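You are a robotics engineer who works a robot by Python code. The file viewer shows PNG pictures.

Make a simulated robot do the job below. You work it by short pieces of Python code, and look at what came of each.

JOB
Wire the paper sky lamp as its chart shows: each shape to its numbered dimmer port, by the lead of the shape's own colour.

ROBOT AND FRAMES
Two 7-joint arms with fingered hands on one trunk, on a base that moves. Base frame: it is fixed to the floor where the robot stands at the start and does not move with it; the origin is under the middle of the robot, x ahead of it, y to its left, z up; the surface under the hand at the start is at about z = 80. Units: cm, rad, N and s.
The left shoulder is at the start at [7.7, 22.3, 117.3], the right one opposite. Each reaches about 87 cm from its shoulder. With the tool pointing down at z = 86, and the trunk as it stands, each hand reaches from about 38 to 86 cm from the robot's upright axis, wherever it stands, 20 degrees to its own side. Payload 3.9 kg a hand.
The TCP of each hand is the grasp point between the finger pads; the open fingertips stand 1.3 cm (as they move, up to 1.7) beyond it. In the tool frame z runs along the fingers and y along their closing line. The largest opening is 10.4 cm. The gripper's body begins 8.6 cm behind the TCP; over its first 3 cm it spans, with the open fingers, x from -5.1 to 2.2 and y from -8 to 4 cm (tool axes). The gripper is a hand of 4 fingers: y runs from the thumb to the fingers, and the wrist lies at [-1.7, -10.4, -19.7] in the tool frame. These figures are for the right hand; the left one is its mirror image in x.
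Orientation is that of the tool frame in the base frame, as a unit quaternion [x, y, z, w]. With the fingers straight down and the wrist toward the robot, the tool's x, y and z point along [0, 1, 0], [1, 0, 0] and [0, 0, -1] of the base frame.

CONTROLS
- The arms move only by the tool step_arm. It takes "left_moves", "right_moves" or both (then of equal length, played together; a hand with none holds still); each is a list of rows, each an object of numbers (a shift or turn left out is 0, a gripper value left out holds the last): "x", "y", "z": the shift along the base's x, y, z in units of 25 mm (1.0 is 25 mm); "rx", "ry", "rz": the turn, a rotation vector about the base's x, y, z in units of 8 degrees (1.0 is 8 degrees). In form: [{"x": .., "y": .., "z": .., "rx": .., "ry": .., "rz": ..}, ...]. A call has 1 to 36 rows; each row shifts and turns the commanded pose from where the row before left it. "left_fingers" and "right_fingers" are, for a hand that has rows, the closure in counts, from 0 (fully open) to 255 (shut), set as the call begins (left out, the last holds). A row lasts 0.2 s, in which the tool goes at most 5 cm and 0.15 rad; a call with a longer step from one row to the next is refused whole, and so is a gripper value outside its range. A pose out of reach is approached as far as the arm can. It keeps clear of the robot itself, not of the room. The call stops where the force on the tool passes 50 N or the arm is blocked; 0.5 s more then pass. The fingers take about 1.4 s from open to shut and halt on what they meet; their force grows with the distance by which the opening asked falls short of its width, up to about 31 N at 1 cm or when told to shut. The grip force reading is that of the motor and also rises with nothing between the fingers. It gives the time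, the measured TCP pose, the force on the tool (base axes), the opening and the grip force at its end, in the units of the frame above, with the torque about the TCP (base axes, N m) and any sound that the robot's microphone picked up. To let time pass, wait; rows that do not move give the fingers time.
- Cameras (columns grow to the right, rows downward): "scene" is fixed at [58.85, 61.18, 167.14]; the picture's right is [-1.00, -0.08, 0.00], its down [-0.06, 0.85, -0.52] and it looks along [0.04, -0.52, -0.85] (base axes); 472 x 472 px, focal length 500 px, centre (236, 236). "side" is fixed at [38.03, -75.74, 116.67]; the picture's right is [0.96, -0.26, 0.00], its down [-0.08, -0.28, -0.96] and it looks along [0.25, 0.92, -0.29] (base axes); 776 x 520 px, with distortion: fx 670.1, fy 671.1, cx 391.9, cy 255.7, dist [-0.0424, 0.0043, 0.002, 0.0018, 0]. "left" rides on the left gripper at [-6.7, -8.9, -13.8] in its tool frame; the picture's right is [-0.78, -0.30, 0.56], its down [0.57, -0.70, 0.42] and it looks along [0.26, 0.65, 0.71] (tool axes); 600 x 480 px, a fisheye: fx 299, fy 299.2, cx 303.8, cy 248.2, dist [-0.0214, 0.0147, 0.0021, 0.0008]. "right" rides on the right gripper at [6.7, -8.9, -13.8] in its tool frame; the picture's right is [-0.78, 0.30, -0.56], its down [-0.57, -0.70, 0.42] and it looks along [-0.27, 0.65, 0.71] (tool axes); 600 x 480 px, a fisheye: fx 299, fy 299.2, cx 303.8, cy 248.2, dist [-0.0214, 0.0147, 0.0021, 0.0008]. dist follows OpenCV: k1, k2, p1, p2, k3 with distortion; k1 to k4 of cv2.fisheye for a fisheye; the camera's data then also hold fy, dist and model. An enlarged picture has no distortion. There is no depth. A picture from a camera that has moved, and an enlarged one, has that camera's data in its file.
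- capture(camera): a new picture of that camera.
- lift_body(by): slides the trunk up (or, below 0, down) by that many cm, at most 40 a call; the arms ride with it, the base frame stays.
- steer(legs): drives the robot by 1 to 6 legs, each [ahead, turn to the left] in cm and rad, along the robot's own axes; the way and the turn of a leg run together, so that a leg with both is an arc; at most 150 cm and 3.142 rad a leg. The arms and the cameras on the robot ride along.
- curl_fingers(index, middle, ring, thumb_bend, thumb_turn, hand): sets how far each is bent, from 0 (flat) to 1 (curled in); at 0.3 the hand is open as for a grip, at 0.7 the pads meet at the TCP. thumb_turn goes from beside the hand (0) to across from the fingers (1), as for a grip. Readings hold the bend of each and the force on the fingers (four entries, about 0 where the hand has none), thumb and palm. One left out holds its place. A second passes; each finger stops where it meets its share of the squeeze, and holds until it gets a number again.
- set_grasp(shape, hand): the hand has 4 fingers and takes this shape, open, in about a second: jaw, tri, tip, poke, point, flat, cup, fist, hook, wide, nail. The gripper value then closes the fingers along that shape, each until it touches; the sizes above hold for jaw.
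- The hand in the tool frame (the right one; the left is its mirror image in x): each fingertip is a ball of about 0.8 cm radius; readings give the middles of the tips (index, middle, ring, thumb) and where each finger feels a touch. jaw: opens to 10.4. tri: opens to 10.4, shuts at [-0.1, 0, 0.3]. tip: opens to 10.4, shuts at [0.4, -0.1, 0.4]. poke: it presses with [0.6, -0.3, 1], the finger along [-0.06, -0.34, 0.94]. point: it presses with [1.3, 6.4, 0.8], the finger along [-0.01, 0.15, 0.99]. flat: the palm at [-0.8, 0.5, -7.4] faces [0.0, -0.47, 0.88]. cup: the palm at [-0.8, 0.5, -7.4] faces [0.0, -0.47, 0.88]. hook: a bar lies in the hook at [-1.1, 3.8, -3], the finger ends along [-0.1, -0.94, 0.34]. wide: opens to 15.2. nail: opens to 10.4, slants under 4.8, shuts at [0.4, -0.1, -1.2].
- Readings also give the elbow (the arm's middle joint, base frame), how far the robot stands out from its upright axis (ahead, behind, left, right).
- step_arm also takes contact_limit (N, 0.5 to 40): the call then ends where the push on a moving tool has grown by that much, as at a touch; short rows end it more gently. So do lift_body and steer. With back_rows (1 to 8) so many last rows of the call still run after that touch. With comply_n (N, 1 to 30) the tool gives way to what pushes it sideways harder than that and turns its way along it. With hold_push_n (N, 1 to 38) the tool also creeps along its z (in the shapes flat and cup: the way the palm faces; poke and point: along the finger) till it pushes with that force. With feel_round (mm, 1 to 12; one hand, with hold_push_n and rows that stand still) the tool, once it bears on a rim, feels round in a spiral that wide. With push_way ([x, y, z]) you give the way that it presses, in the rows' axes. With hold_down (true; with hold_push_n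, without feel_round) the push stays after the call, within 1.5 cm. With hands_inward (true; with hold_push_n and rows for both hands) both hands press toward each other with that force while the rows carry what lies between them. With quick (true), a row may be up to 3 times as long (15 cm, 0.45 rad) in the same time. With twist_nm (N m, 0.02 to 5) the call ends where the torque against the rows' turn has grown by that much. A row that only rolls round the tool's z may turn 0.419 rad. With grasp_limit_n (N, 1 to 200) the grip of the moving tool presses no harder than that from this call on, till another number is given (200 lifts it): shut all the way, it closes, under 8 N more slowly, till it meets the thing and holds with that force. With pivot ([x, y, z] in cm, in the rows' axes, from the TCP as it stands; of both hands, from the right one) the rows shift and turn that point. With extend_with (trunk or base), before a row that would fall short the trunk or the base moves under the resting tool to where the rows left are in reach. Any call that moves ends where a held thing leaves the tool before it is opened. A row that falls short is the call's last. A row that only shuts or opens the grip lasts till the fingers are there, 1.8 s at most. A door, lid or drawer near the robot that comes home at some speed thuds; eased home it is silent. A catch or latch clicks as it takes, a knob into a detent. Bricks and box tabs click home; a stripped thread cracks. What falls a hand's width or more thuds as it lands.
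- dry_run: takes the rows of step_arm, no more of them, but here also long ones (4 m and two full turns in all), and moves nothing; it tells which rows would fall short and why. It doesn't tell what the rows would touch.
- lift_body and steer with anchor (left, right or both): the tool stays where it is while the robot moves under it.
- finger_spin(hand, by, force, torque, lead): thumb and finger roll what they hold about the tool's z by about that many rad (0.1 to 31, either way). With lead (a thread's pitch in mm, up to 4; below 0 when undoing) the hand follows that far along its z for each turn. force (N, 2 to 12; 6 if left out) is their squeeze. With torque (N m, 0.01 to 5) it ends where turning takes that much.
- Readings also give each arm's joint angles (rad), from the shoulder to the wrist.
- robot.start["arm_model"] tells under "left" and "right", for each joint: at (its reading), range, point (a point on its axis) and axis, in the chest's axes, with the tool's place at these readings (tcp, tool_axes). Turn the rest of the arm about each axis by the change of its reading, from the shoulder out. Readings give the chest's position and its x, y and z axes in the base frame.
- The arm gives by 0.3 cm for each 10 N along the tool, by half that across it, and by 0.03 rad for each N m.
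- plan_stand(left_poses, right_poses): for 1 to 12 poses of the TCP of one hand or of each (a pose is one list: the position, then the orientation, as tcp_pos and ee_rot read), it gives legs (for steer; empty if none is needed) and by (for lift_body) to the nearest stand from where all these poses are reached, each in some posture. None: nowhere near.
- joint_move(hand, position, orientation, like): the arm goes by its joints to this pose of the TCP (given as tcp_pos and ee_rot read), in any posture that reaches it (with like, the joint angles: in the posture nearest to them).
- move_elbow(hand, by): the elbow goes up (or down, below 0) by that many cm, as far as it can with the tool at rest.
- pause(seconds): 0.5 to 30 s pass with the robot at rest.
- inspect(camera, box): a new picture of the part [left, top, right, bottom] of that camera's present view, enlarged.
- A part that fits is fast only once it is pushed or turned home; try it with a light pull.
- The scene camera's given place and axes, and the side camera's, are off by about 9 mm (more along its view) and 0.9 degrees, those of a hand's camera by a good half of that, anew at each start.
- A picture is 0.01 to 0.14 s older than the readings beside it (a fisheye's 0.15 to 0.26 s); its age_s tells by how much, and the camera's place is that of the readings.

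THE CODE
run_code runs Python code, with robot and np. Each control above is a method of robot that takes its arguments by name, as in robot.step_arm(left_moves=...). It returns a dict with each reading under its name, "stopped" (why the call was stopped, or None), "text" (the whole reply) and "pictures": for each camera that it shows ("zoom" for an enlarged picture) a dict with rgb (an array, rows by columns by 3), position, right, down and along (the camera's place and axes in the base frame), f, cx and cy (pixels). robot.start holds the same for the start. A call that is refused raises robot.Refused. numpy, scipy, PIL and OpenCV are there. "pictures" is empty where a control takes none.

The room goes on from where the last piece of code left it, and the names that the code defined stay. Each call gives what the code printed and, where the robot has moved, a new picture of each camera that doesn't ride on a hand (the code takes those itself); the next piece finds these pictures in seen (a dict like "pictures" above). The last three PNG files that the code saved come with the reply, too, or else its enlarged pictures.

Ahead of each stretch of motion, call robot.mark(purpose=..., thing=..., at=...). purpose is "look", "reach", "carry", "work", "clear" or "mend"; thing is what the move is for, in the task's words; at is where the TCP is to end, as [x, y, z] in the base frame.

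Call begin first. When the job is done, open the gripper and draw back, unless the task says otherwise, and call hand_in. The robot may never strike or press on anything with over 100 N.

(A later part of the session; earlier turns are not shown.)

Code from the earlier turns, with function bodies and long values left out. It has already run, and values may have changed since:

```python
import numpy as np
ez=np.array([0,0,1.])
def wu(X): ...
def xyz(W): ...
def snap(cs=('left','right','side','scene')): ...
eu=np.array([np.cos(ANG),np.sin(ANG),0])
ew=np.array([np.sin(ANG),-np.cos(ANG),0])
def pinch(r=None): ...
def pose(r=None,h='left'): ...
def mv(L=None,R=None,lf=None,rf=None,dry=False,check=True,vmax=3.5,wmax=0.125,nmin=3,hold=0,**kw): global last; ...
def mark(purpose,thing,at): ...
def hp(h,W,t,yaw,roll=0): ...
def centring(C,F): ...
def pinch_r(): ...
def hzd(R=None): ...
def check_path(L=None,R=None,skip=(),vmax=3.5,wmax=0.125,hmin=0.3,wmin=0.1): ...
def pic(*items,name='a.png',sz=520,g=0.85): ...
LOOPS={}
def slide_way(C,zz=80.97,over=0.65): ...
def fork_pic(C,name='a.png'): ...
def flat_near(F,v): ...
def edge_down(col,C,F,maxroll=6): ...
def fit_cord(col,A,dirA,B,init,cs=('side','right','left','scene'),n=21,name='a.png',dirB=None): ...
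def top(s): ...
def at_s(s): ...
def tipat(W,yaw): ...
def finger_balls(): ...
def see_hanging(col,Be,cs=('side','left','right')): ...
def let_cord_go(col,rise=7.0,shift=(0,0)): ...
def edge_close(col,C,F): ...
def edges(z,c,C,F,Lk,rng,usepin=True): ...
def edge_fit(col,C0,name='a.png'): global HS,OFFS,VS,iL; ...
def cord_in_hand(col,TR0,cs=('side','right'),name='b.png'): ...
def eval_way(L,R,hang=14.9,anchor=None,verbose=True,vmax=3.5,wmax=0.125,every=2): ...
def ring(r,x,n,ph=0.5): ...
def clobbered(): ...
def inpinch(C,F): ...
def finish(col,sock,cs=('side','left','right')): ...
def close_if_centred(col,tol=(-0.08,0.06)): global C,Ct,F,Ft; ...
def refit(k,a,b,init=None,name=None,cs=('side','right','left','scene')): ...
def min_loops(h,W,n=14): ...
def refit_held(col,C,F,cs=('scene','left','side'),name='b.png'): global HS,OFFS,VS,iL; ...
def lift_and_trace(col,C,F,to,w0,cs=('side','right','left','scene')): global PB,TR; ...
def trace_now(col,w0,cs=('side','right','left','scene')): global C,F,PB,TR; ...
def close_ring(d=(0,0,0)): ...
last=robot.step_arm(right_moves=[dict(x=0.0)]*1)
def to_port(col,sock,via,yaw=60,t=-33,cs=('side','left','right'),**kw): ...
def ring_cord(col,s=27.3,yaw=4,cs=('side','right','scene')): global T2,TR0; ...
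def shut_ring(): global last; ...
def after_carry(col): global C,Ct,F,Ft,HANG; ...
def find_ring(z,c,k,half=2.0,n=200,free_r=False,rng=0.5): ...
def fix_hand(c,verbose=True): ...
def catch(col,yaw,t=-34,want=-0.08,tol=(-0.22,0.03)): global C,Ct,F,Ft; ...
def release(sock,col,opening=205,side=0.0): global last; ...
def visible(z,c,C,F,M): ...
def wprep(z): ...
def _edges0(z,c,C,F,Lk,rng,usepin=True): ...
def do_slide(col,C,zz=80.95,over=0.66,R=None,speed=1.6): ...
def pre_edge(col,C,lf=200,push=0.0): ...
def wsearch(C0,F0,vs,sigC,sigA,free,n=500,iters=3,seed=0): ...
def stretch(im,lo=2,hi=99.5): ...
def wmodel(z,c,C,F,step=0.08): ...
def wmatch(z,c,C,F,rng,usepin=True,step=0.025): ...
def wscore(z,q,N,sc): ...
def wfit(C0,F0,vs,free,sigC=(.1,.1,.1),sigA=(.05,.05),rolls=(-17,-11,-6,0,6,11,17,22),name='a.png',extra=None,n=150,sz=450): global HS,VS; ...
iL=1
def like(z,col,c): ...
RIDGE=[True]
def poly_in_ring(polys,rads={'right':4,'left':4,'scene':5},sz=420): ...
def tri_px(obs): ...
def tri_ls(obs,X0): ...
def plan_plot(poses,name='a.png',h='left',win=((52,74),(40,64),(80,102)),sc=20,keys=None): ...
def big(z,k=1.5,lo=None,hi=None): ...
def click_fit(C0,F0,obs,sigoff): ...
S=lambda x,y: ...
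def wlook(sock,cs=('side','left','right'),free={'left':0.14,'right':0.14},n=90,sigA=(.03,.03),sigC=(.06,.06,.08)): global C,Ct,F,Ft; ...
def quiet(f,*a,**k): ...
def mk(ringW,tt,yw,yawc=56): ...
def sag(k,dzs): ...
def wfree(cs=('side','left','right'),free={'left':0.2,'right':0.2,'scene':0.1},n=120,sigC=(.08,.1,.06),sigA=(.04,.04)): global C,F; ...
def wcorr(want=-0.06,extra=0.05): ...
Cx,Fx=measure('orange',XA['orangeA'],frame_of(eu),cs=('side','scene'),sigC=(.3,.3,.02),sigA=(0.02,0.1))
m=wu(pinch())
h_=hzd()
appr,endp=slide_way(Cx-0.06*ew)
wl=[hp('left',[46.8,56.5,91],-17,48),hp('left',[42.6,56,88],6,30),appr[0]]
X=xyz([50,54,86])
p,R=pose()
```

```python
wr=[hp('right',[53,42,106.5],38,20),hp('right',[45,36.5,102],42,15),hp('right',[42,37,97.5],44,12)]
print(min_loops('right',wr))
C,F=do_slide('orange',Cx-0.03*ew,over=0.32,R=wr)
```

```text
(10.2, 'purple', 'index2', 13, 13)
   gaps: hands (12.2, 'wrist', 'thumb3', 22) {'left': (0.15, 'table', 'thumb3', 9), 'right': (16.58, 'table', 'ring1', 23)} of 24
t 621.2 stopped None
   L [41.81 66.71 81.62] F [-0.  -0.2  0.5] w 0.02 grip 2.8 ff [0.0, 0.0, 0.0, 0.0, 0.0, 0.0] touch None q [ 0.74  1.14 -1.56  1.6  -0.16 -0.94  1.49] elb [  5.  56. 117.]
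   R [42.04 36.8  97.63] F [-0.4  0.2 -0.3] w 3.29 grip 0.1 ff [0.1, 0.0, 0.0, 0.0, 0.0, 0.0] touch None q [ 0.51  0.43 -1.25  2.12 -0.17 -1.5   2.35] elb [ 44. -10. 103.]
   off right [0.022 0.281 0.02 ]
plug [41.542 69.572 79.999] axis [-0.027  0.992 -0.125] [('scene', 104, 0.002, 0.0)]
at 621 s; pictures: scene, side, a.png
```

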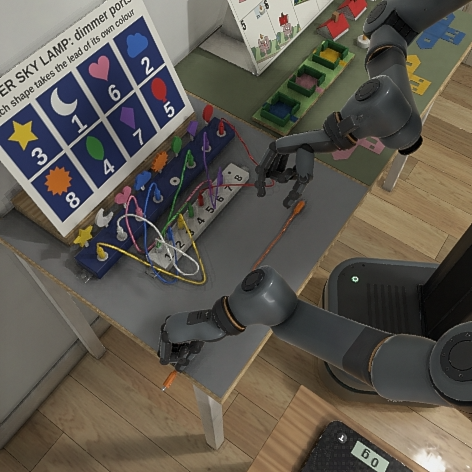

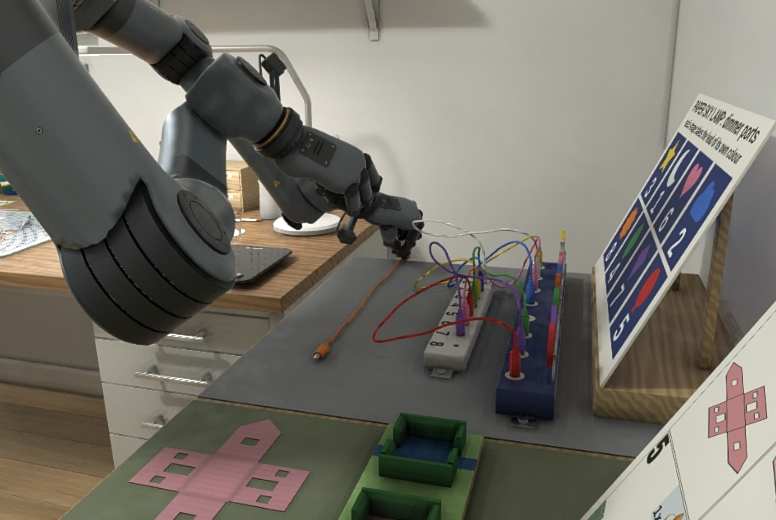

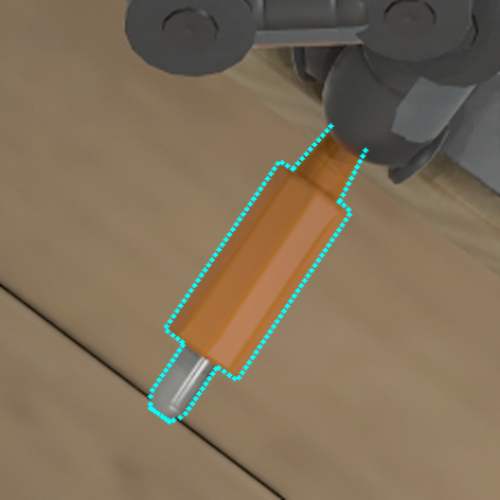

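```python
C,F=pre_edge('orange',C-0.15*eu-[0,0,0.1]); print(wu(flat_near(F,ew)[:,1]))
```

```text
t 624.9 stopped None
   L [41.1  69.46 80.47] F [ 0.  -0.1 -0.4] w 2.19 grip 0.1 ff [0.1, 0.0, 0.1, 0.1, 0.1, 0.0] touch None q [ 0.7   1.23 -1.52  1.46 -0.34 -0.47  1.59] elb [  3.  56. 119.]
plug [41.677 69.313 78.984] axis [ 0.022  0.885 -0.466] [('scene', 10, 0.002, 0.02), ('left', 50, 0.003, 0.29), ('side', 18, 0.012, 0.01)]
   plug from pinch: outward 0.80, toward index 0.34, down 0.46; skew 1.0 tilt 53.9 | bias [0.07 0.23 0.02]
   by reading: outward 0.77, toward index 0.21, down 0.21
roll [('scene', 22.5, 0.0, 0.0), ('left', 0.3, 0.76, 0.125), ('side', 22.5, 0.0, 0.0)] -> turn 0.3
[ 0.996 -0.059 -0.065]
at 625 s; pictures: scene, side, a.png
```

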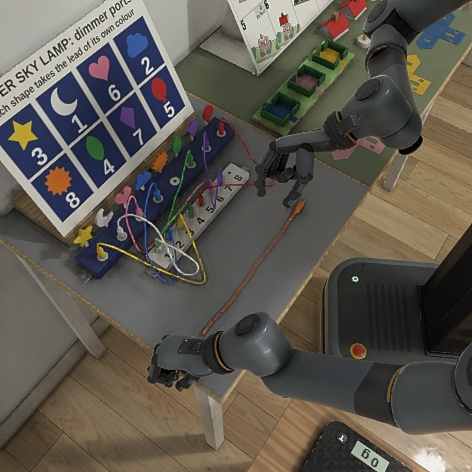

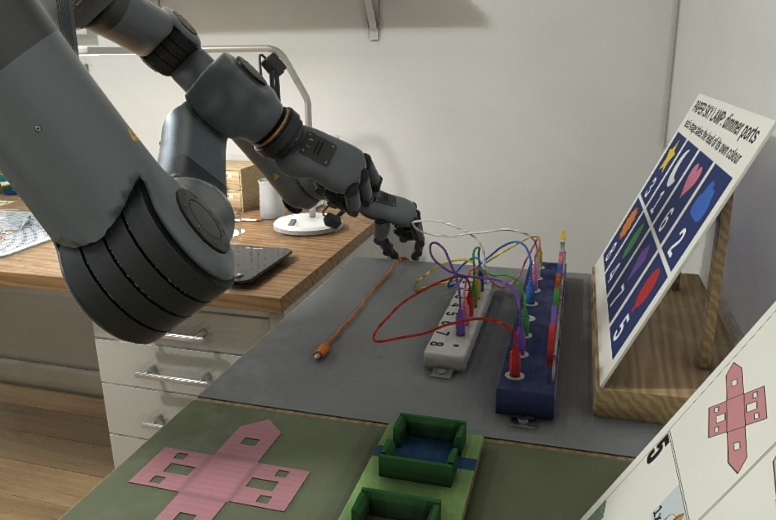

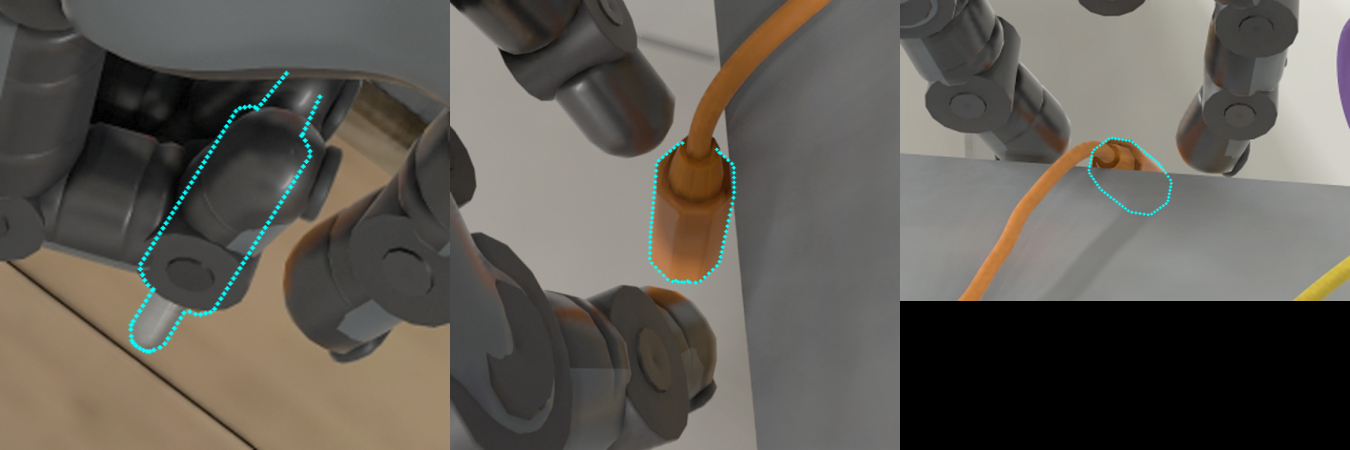

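```python
C,F=edge_down('orange',C,F); print(np.round(inpinch(C,F),2))
```

```text
roll -3.7 (0.64, 'table', 'index2')
t 625.9 stopped None
   L [41.55 68.98 79.85] F [-0.1 -0.2 -0. ] w 2.19 grip 0.2 ff [0.0, 0.1, 0.0, 0.0, 0.1, 0.0] touch None q [ 0.76  1.21 -1.58  1.46 -0.26 -0.46  1.48] elb [  4.  56. 119.]
plug [41.696 69.28  78.999] axis [ 0.004  0.886 -0.465] [('scene', 51, 0.005, 0.02), ('left', 27, 0.002, 0.13), ('side', 17, 0.008, 0.02)]
   plug from pinch: outward -0.05, toward index 0.18, down 0.60; skew -1.0 tilt 55.1 | bias [-0.05 -0.06  0.03]
   by reading: outward 0.02, toward index -0.19, down 0.29
[-0.05  0.18  0.6 ]
at 626 s; pictures: scene, side, a.png
```

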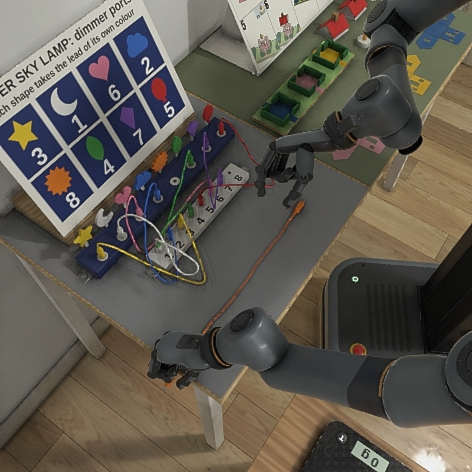

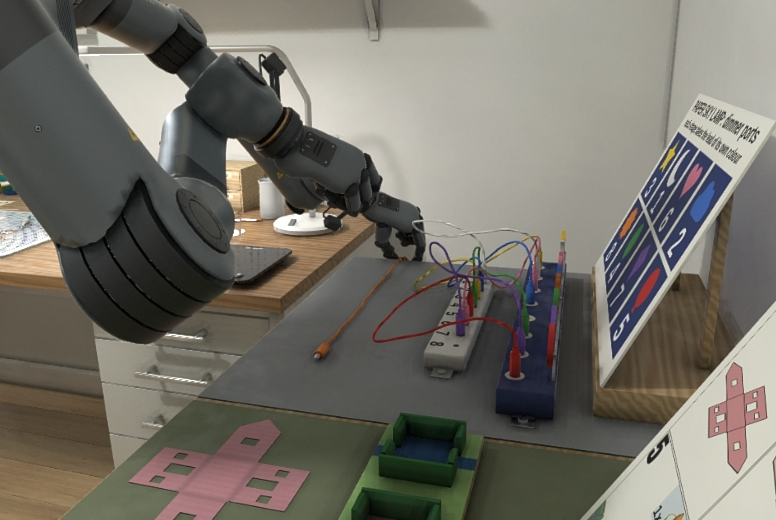

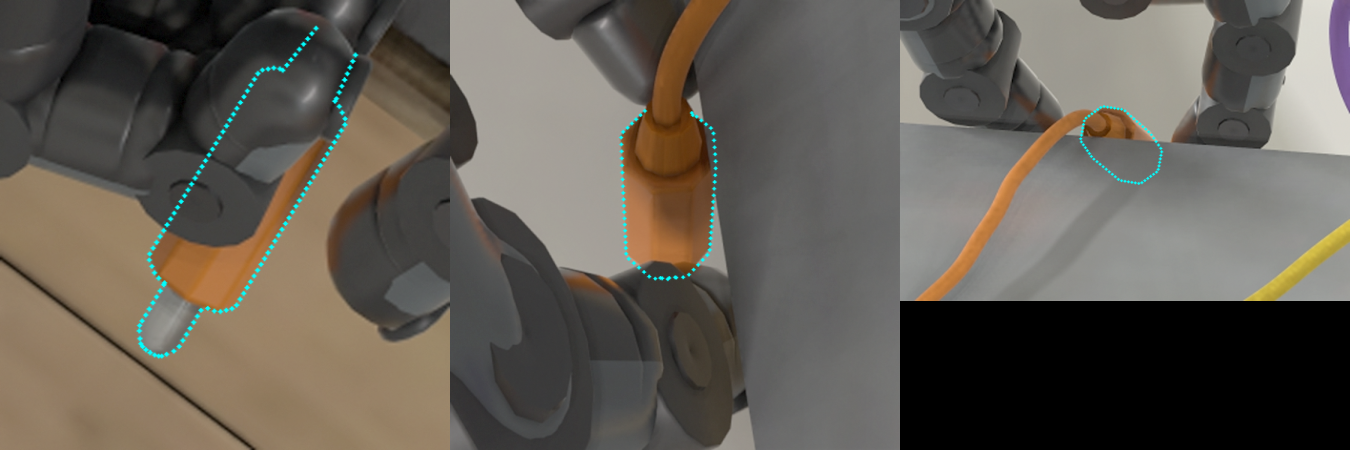

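```python
p,R=pose(); mv(L=[(p+0.12*F[:,0],R)],lf=255,grasp_limit_n=14,nmin=1,hold=2,check=False); print(last['left_fingertips'])
C,F=refit_held('orange',C,F); centring(C+OFFS[iL],F)
```

```text
t 627.9 stopped None
   L [41.51 69.05 79.87] F [0.1 0.5 0.3] w 0.83 grip 14.2 ff [12.7, 0.0, 0.0, 0.0, 12.6, 0.0] touch [[-0.48, 0.36, 0.3], None, None, [-0.16, -0.64, 0.35]] q [ 0.75  1.21 -1.58  1.45 -0.26 -0.46  1.48] elb [  4.  56. 119.]
[[-0.71, 0.71, 0.3], [1.09, -0.39, -5.5], [3.0, -0.57, -6.33], [0.06, -1.18, 0.18]]
plug [41.55  69.446 78.996] [ 0.118  0.89  -0.44 ] [('scene', 48, 0.005, 0.01), ('left', 15, 0.002, 0.38), ('side', 11, 0.005, 0.02)] [-0.09  0.03  0.68]
   plug from pinch: outward -0.09, toward index 0.03, down 0.68; skew 5.4 tilt 52.9 | bias [-0.19  0.16  0.07]
at 628 s; pictures: scene, side, b.png
```

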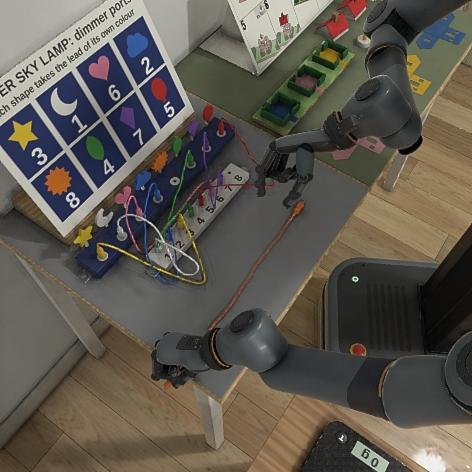

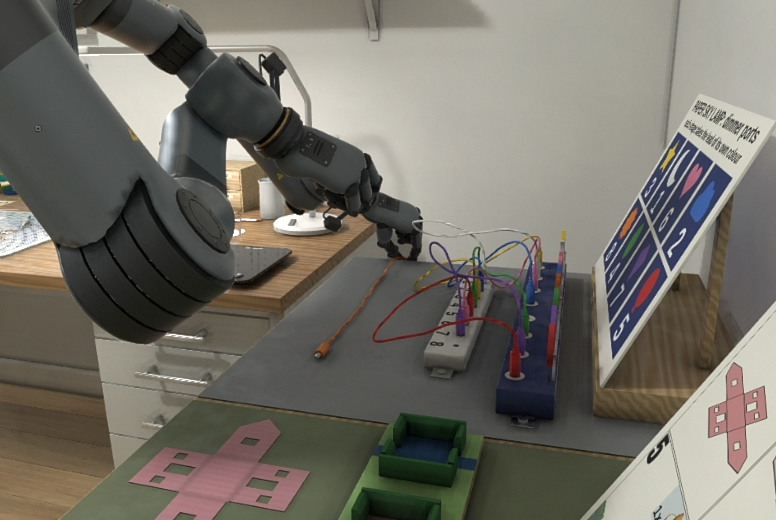

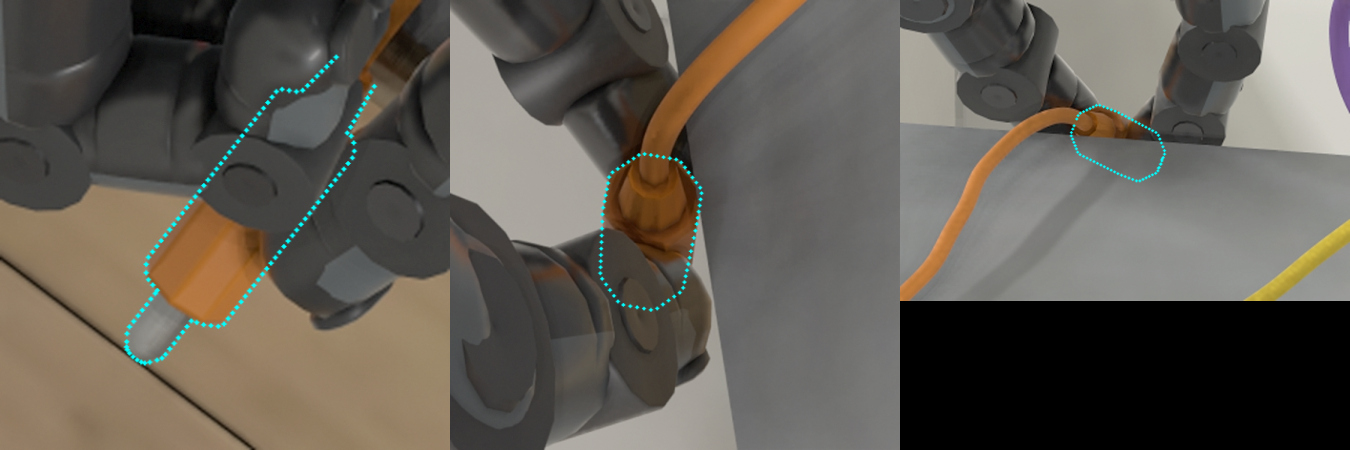

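```python
lift_and_trace('orange',C,F,[40.5,60,101.7],41.3)
```

```text
gaps: hands (16.1, 'cam', 'thumb3', 8) {'left': (0.85, 'table', 'index2', 0)} of 32
t 631.8 stopped None
   L [ 40.09  60.56 104.37] F [ 0.1 -0.5 -0.3] w 0.84 grip 14.2 ff [12.6, 0.0, 0.0, 0.1, 12.6, 0.1] touch [[-0.57, 0.33, 0.25], None, None, [-0.25, -0.82, 0.32]] q [ 1.25  1.84 -1.62  2.18  1.28 -0.44  1.54] elb [ -6.  54. 135.]
free plug [array([41.95, 32.71, 80.79])]
[[  0.   40.4  60.2 106. ]
 [  2.8  41.4  58.8 107.8]
 [  5.4  42.   56.5 106.8]
 [  8.1  42.6  55.1 104.6]
 [ 10.7  43.   53.8 102.3]
 [ 13.4  42.9  52.5 100. ]
 [ 16.   42.7  51.3  97.7]
 [ 18.7  42.7  50.   95.4]
 [ 21.3  42.7  48.7  93. ]
 [ 23.9  42.8  47.4  90.8]
 [ 26.6  42.8  45.9  88.6]
 [ 29.2  42.7  44.3  86.5]
 [ 31.9  42.4  42.3  84.8]
 [ 34.5  42.2  40.1  83.2]
 [ 37.2  42.1  37.7  82. ]
 [ 39.9  42.   35.3  81.1]]
at 632 s; pictures: scene, side, a.png
```

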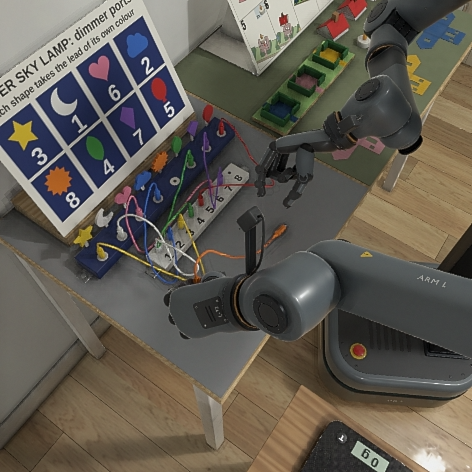

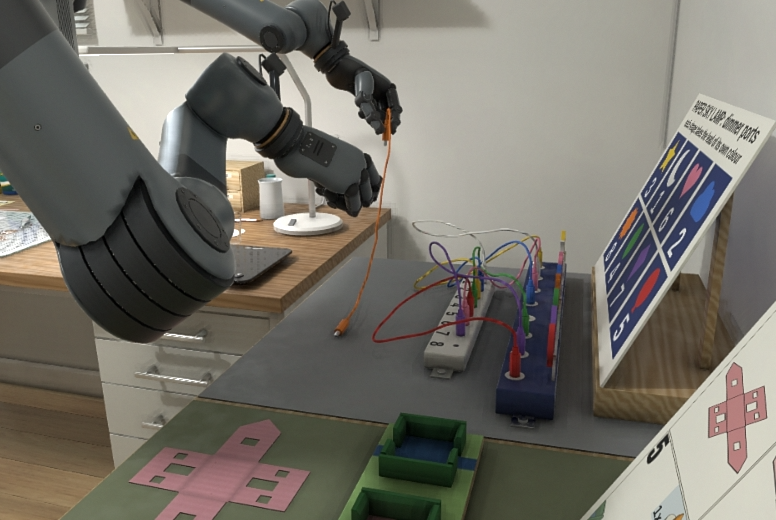

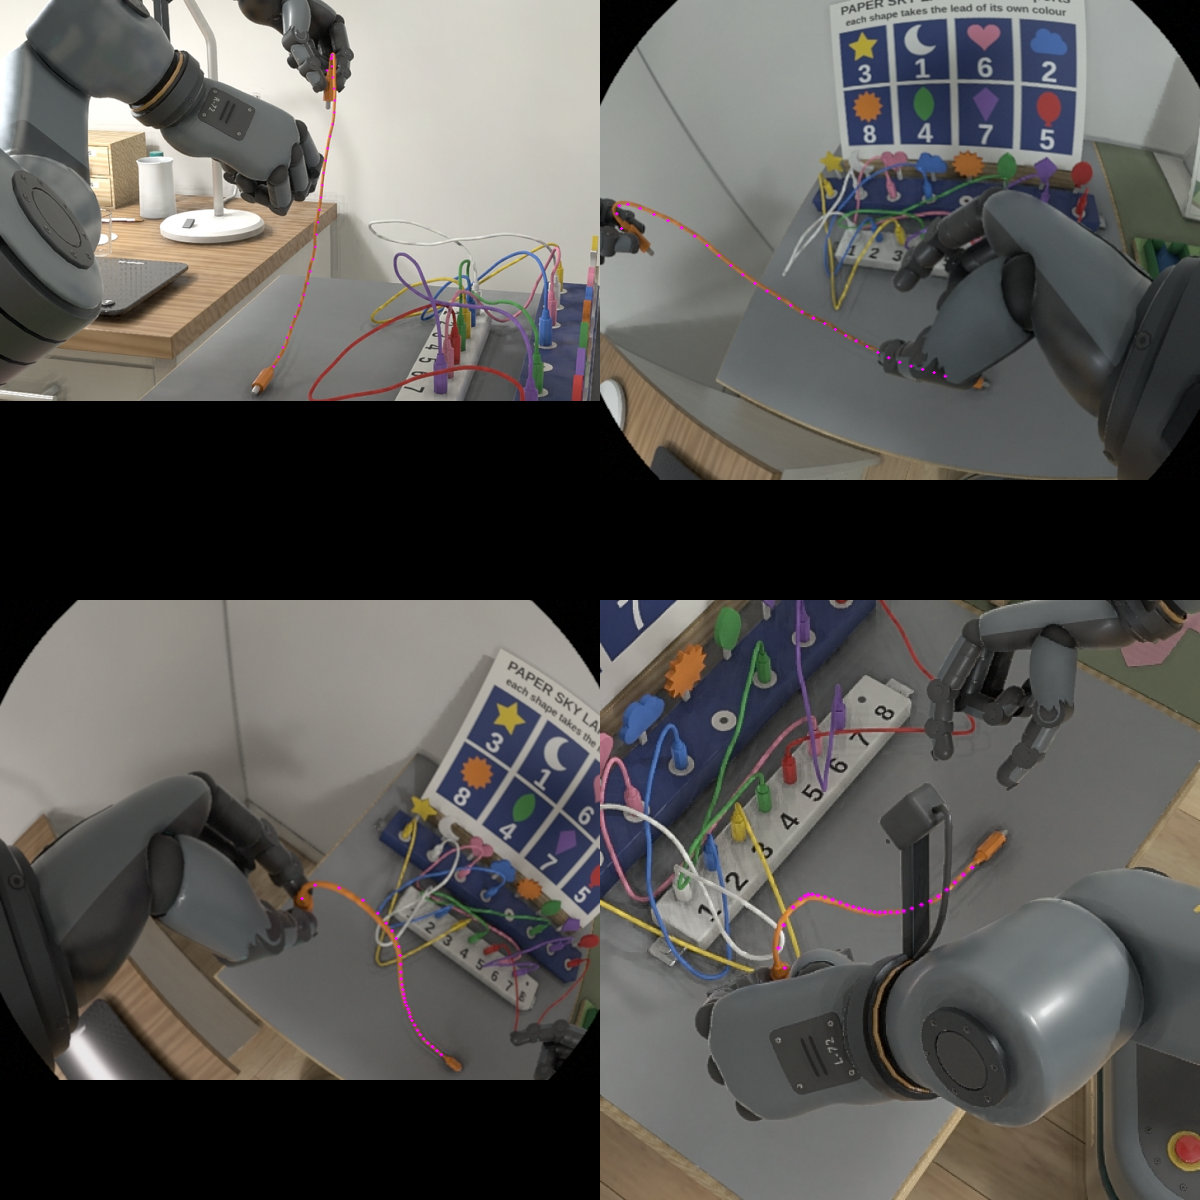

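```python
l_=ring_cord('orange',s=27.6,yaw=4); print(l_)
```

```text
[43.    45.315 87.752] (4.76, 'table', 'ring1') [0.34 2.  ] (4.7, 'purple', 'index1', 16, 9)
   gaps: hands (14.8, 'thumb3', 'cam', 13) {'right': (4.76, 'table', 'ring1', 13)} of 14
t 634.4 stopped None
   R [42.79 46.92 86.14] F [-0.1 -0.4 -0.3] w 3.29 grip 0.1 ff [0.1, 0.1, 0.1, 0.0, 0.0, 0.0] touch None q [ 0.57  0.1  -1.34  1.43 -0.3  -1.23  2.65] elb [ 40.  -1. 102.]
   s 24.7 [ 1.17  0.1  -1.99] [42.95 46.81 88.37]
   s 25.3 [ 0.53  0.15 -1.83] [43.01 46.49 87.79]
   s 26.0 [-0.12  0.18 -1.69] [43.06 46.16 87.23]
   s 26.7 [-0.77  0.18 -1.58] [43.09 45.8  86.67]
   s 27.3 [-1.42  0.14 -1.49] [43.07 45.41 86.14]
[-0.119  0.176 -1.693]
at 635 s; pictures: scene, side, b.png
```

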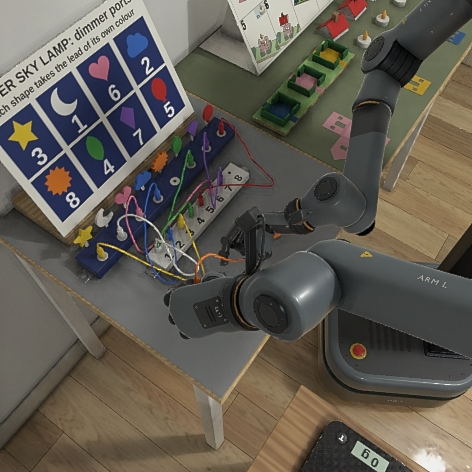

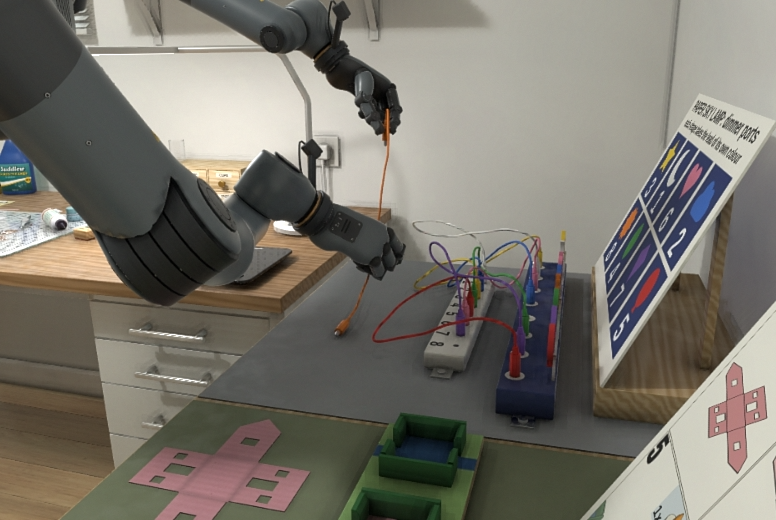

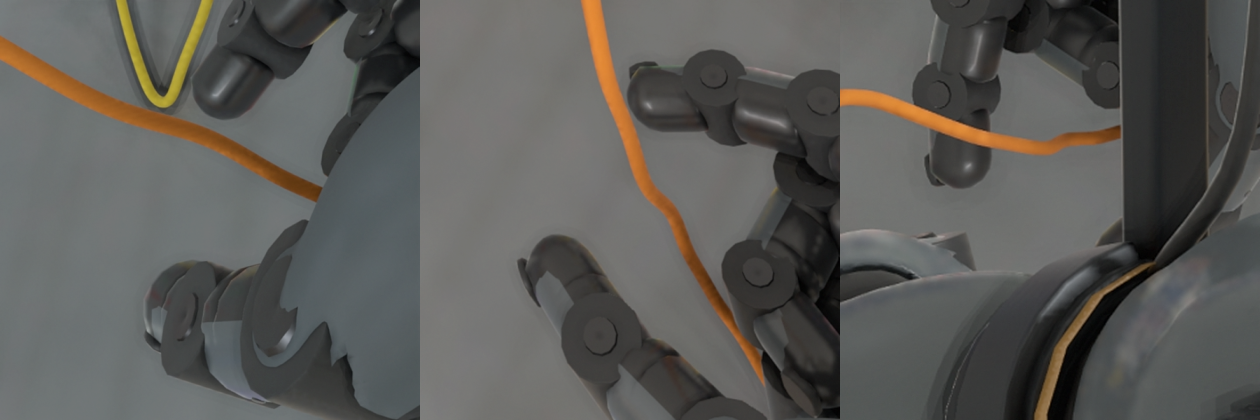

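```python
shut_ring()
snap(); fix_hand('left',False); fix_hand('right',False)
refit('green','D4','L6',name='b.png'); refit('purple','D7','L7',name='c.png'); refit('red','D5','L8'); refit('pink','D6','L3')
```

```text
t 637.5 stopped None
   R [42.8  46.9  86.13] F [0. 0. 0.] w 0.0 grip 3.5 ff [0.1, 0.0, 0.1, 0.1, 0.0, 0.0] touch None q [ 0.57  0.1  -1.34  1.44 -0.3  -1.23  2.65] elb [ 40.  -1. 102.]
   tips apart 1.5
green [[58.7, 40.7, 85.5], [58.1, 42.8, 88.7], [57.9, 46.6, 89.1], [57.9, 50.4, 88.1], [58.2, 50.9, 85.0], [59.9, 47.4, 85.2], [60.9, 43.7, 86.2], [62.0, 40.1, 87.4], [63.2, 36.6, 88.8], [65.0, 33.2, 89.1], [66.6, 30.5, 86.8]]
purple [[58.6, 30.5, 85.5], [57.7, 31.7, 89.1], [55.9, 34.1, 91.6], [54.0, 37.4, 92.2], [52.5, 40.5, 90.5], [54.6, 38.9, 88.1], [57.3, 36.0, 88.3], [60.0, 33.2, 89.3], [62.7, 30.4, 90.0], [65.2, 27.4, 89.4], [66.5, 24.9, 86.6]]
red [[58.7, 37.5, 85.6], [56.7, 35.8, 88.0], [53.9, 32.9, 87.6], [51.4, 30.1, 86.4], [49.3, 27.2, 84.6], [51.3, 25.7, 86.7], [54.4, 25.8, 89.2], [57.6, 24.8, 91.2], [60.6, 22.5, 90.1], [63.6, 20.4, 88.8], [66.5, 19.2, 86.7]]
pink [[58.6, 33.9, 85.5], [58.1, 37.1, 87.7], [58.8, 40.7, 88.1], [59.1, 44.3, 86.4], [59.6, 47.8, 84.6], [60.9, 50.5, 82.0], [63.2, 53.0, 82.2], [64.8, 52.3, 85.6], [65.9, 50.8, 89.1], [66.9, 47.6, 90.1], [66.8, 47.5, 86.3]]
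at 638 s; pictures: scene, side, a.png, b.png, c.png
```

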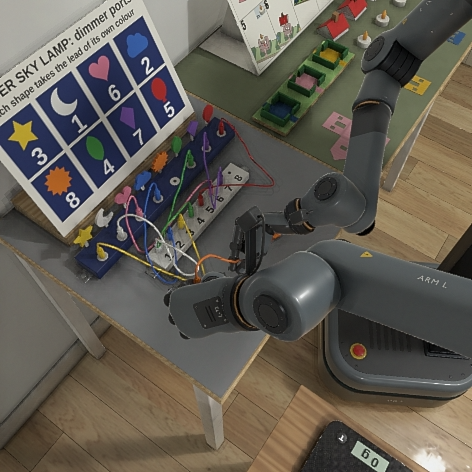

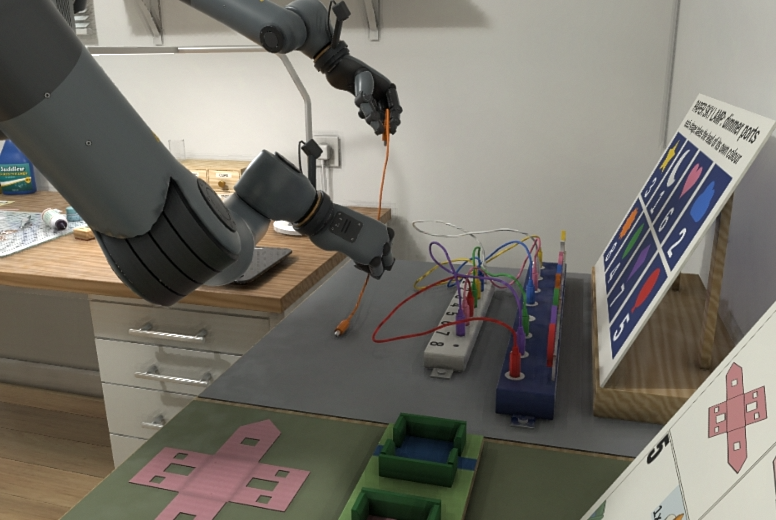

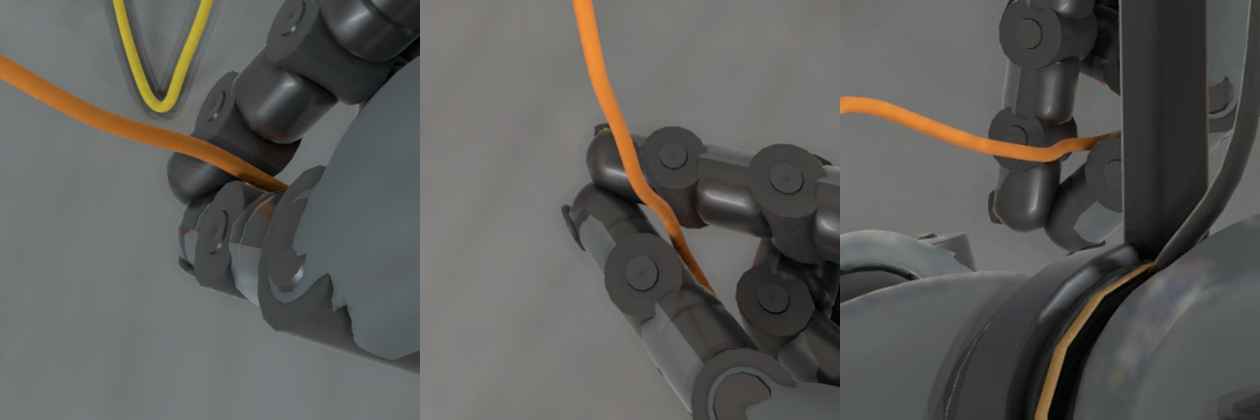

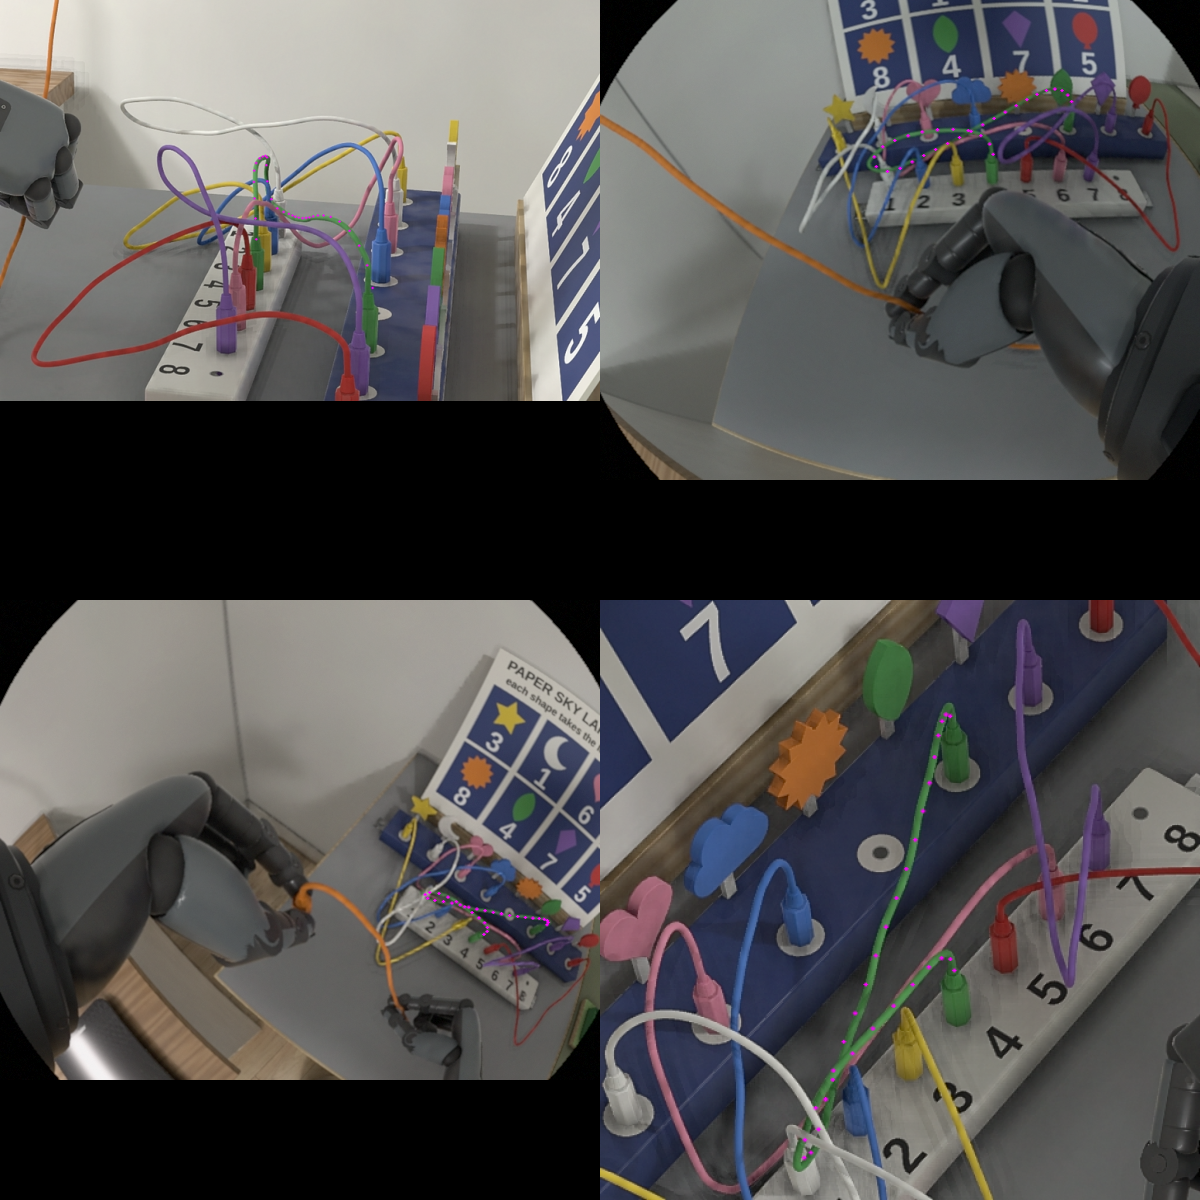

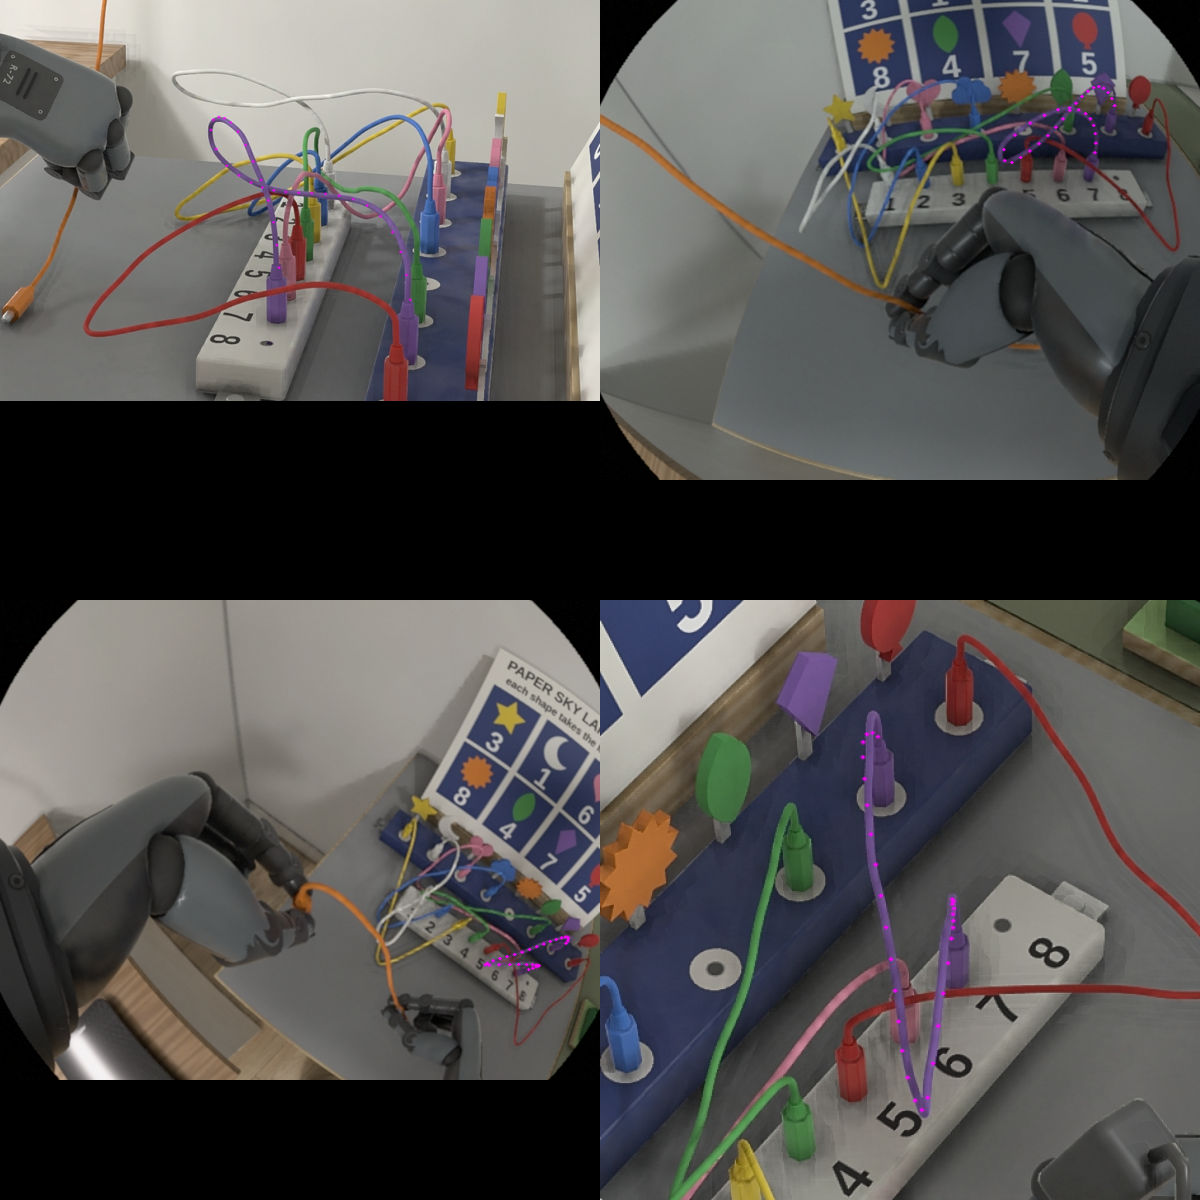

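```python
refit('red','D5','L8',init=[[56.7,35.8,88],[53.9,32.9,87.6],[51.4,30,86.4],[49.3,26.5,84.6],[50,23.5,84],[53.5,22,85.5],[57.5,21,87.3],[61.5,20,88.8],[65,19.4,88.8]],name='a.png')
print(wu(pinch_r()))
wl=[tipat([40.7,60.3,101.5],43)+(3,),tipat([41.3,60.2,100.8],47)+(3,),tipat([44,57,99],55)+(3,),tipat([50,50,97.3],64)+(3.5,),tipat([59,42.5,96.3],72)+(3.7,),tipat([68,36.6,95.0],76)+(3.8,)]
wr=[hp('right',[43,41.5,94.5],46,8)+(3,),hp('right',[43.6,38.7,105],44,15)+(3,),hp('right',[46.3,38.7,114.5],42,20)+(3,),hp('right',[52,40.5,120.9],42,24)+(3.5,),hp('right',[60.3,40,122.0],43,25)+(3.7,),hp('right',[68.7,36.6,121.1],43,25)+(3.8,)]
o=eval_way(wl,wr,hang=15,every=1); print(o.min(0).round(1),mv(L=wl,R=wr,dry=True))
```

```text
red [[58.7, 37.5, 85.6], [56.6, 35.7, 88.0], [53.9, 32.9, 87.6], [51.4, 30.0, 86.4], [49.2, 27.2, 84.5], [49.7, 24.0, 83.2], [53.4, 23.4, 84.4], [56.9, 22.8, 86.2], [60.2, 21.6, 88.0], [63.8, 20.4, 88.9], [66.5, 19.1, 86.6]]
[42.795 47.441 86.148]
0 [ 40.4  60.  105.9] [42.8 46.9 87. ] strand 23.2 hands 15.2 | B-L 23.8 thumb3 | strand-L 1.7 thumb3 | B-loop (6.1, 'yellow') | L (15.8, 'white', 'index3') R 5.7
1 [ 40.5  60.1 105.9] [42.8 45.5 89. ] strand 22.5 hands 16.4 | B-L 23.1 thumb3 | strand-L 1.8 thumb3 | B-loop (7.1, 'yellow') | L (15.8, 'white', 'index3') R 5.2
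2 [ 40.6  60.2 105.8] [42.9 43.5 91.8] strand 21.9 hands 18.2 | B-L 22.5 thumb3 | strand-L 2.0 thumb3 | B-loop (8.5, 'purple') | L (15.7, 'white', 'index3') R 5.6
3 [ 40.7  60.3 105.8] [43.  41.8 94.8] strand 21.6 hands 18.6 | B-L 22.1 thumb3 | strand-L 2.4 thumb3 | B-loop (8.1, 'purple') | L (15.7, 'white', 'index3') R 7.2
4 [ 40.9  60.3 105.6] [43.2 40.6 98.1] strand 21.1 hands 18.3 | B-L 21.5 thumb3 | strand-L 2.7 thumb3 | B-loop (8.0, 'purple') | L (15.4, 'white', 'thumb3') R 9.1
5 [ 41.1  60.2 105.3] [ 43.4  39.7 101.6] strand 21.0 hands 18.4 | B-L 21.1 thumb3 | strand-L 3.1 thumb3 | B-loop (8.0, 'purple') | L (15.1, 'white', 'thumb3') R 11.5
6 [ 41.5  60.  105. ] [ 43.7  39.  105. ] strand 21.1 hands 18.7 | B-L 21.0 thumb3 | strand-L 3.5 thumb3 | B-loop (7.8, 'purple') | L (14.6, 'white', 'thumb3') R 14.1
7 [ 42.2  59.1 104.5] [ 44.5  38.8 108.3] strand 20.8 hands 18.2 | B-L 20.3 thumb3 | strand-L 3.6 thumb2 | B-loop (7.2, 'purple') | L (13.5, 'white', 'thumb3') R 16.6
8 [ 43.1  58.1 103.9] [ 45.4  38.8 111.4] strand 20.8 hands 16.1 | B-L 19.2 thumb3 | strand-L 3.6 thumb2 | B-loop (6.9, 'purple') | L (12.3, 'white', 'thumb3') R 19.2
9 [ 44.2  56.8 103.3] [ 46.4  38.9 114.3] strand 21.1 hands 13.4 | B-L 16.9 cam | strand-L 3.4 thumb1 | B-loop (7.6, 'purple') | L (11.0, 'white', 'thumb3') R 21.6
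10 [ 45.7  55.  102.8] [ 47.9  39.3 116.4] strand 20.9 hands 10.5 | B-L 13.9 cam | strand-L 3.2 thumb1 | B-loop (8.2, 'purple') | L (9.6, 'white', 'thumb3') R 23.4
11 [ 47.4  53.  102.3] [ 49.5  39.8 118.3] strand 20.8 hands 7.8 | B-L 10.9 cam | strand-L 3.0 thumb1 | B-loop (9.2, 'purple') | L (8.6, 'white', 'index3') R 25.0
12 [ 49.2  51.  101.9] [ 51.2  40.2 120. ] strand 21.1 hands 5.6 | B-L 8.3 cam | strand-L 2.9 thumb1 | B-loop (10.5, 'purple') | L (7.8, 'white', 'index3') R 26.7
13 [ 51.3  49.  101.5] [ 53.1  40.4 121. ] strand 21.4 hands 4.3 | B-L 6.5 cam | strand-L 3.0 thumb1 | B-loop (11.5, 'purple') | L (7.8, 'white', 'index3') R 27.8
14 [ 53.7  47.  101.2] [ 55.3  40.3 121.4] strand 21.3 hands 3.4 | B-L 5.0 cam | strand-L 3.0 thumb1 | B-loop (12.1, 'purple') | L (7.8, 'white', 'ring1') R 28.2
15 [ 56.1  44.9 100.9] [ 57.6  40.2 121.7] strand 21.4 hands 3.2 | B-L 4.0 cam | strand-L 3.0 cam | B-loop (12.9, 'purple') | L (8.3, 'white', 'ring1') R 28.6
16 [ 58.5  43.  100.7] [ 59.8  40.  122. ] strand 21.5 hands 3.6 | B-L 3.5 cam | strand-L 3.1 thumb1 | B-loop (13.9, 'purple') | L (8.1, 'purple', 'thumb3') R 29.0
17 [ 60.9  41.3 100.3] [ 62.   39.3 121.9] strand 21.7 hands 4.0 | B-L 3.4 cam | strand-L 3.2 thumb1 | B-loop (14.8, 'purple') | L (7.4, 'blue', 'index3') R 29.3
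18 [ 63.3  39.7 100. ] [ 64.2  38.4 121.7] strand 21.7 hands 4.3 | B-L 3.4 cam | strand-L 3.2 thumb1 | B-loop (14.9, 'blue') | L (7.0, 'blue', 'index3') R 29.5
19 [65.6 38.2 99.7] [ 66.4  37.5 121.4] strand 21.8 hands 4.7 | B-L 3.5 cam | strand-L 3.3 thumb1 | B-loop (15.1, 'blue') | L (7.1, 'blue', 'index3') R 29.6
20 [67.3 37.1 99.4] [ 68.   36.9 121.3] strand 21.9 hands 5.0 | B-L 3.5 thumb1 | strand-L 3.3 thumb1 | B-loop (15.4, 'blue') | L (7.4, 'blue', 'index2') R 29.7
21 [68.  36.6 99.3] [ 68.7  36.7 121.2] strand 21.9 hands 5.1 | B-L 3.5 thumb1 | strand-L 3.3 thumb1 | B-loop (15.5, 'green') | L (7.6, 'blue', 'index2') R 29.8
22 rows; every row is in reach

[20.8  3.2  3.4  1.7  6.1  7.   5.2] True
at 638 s; pictures: scene, side, a.png
```

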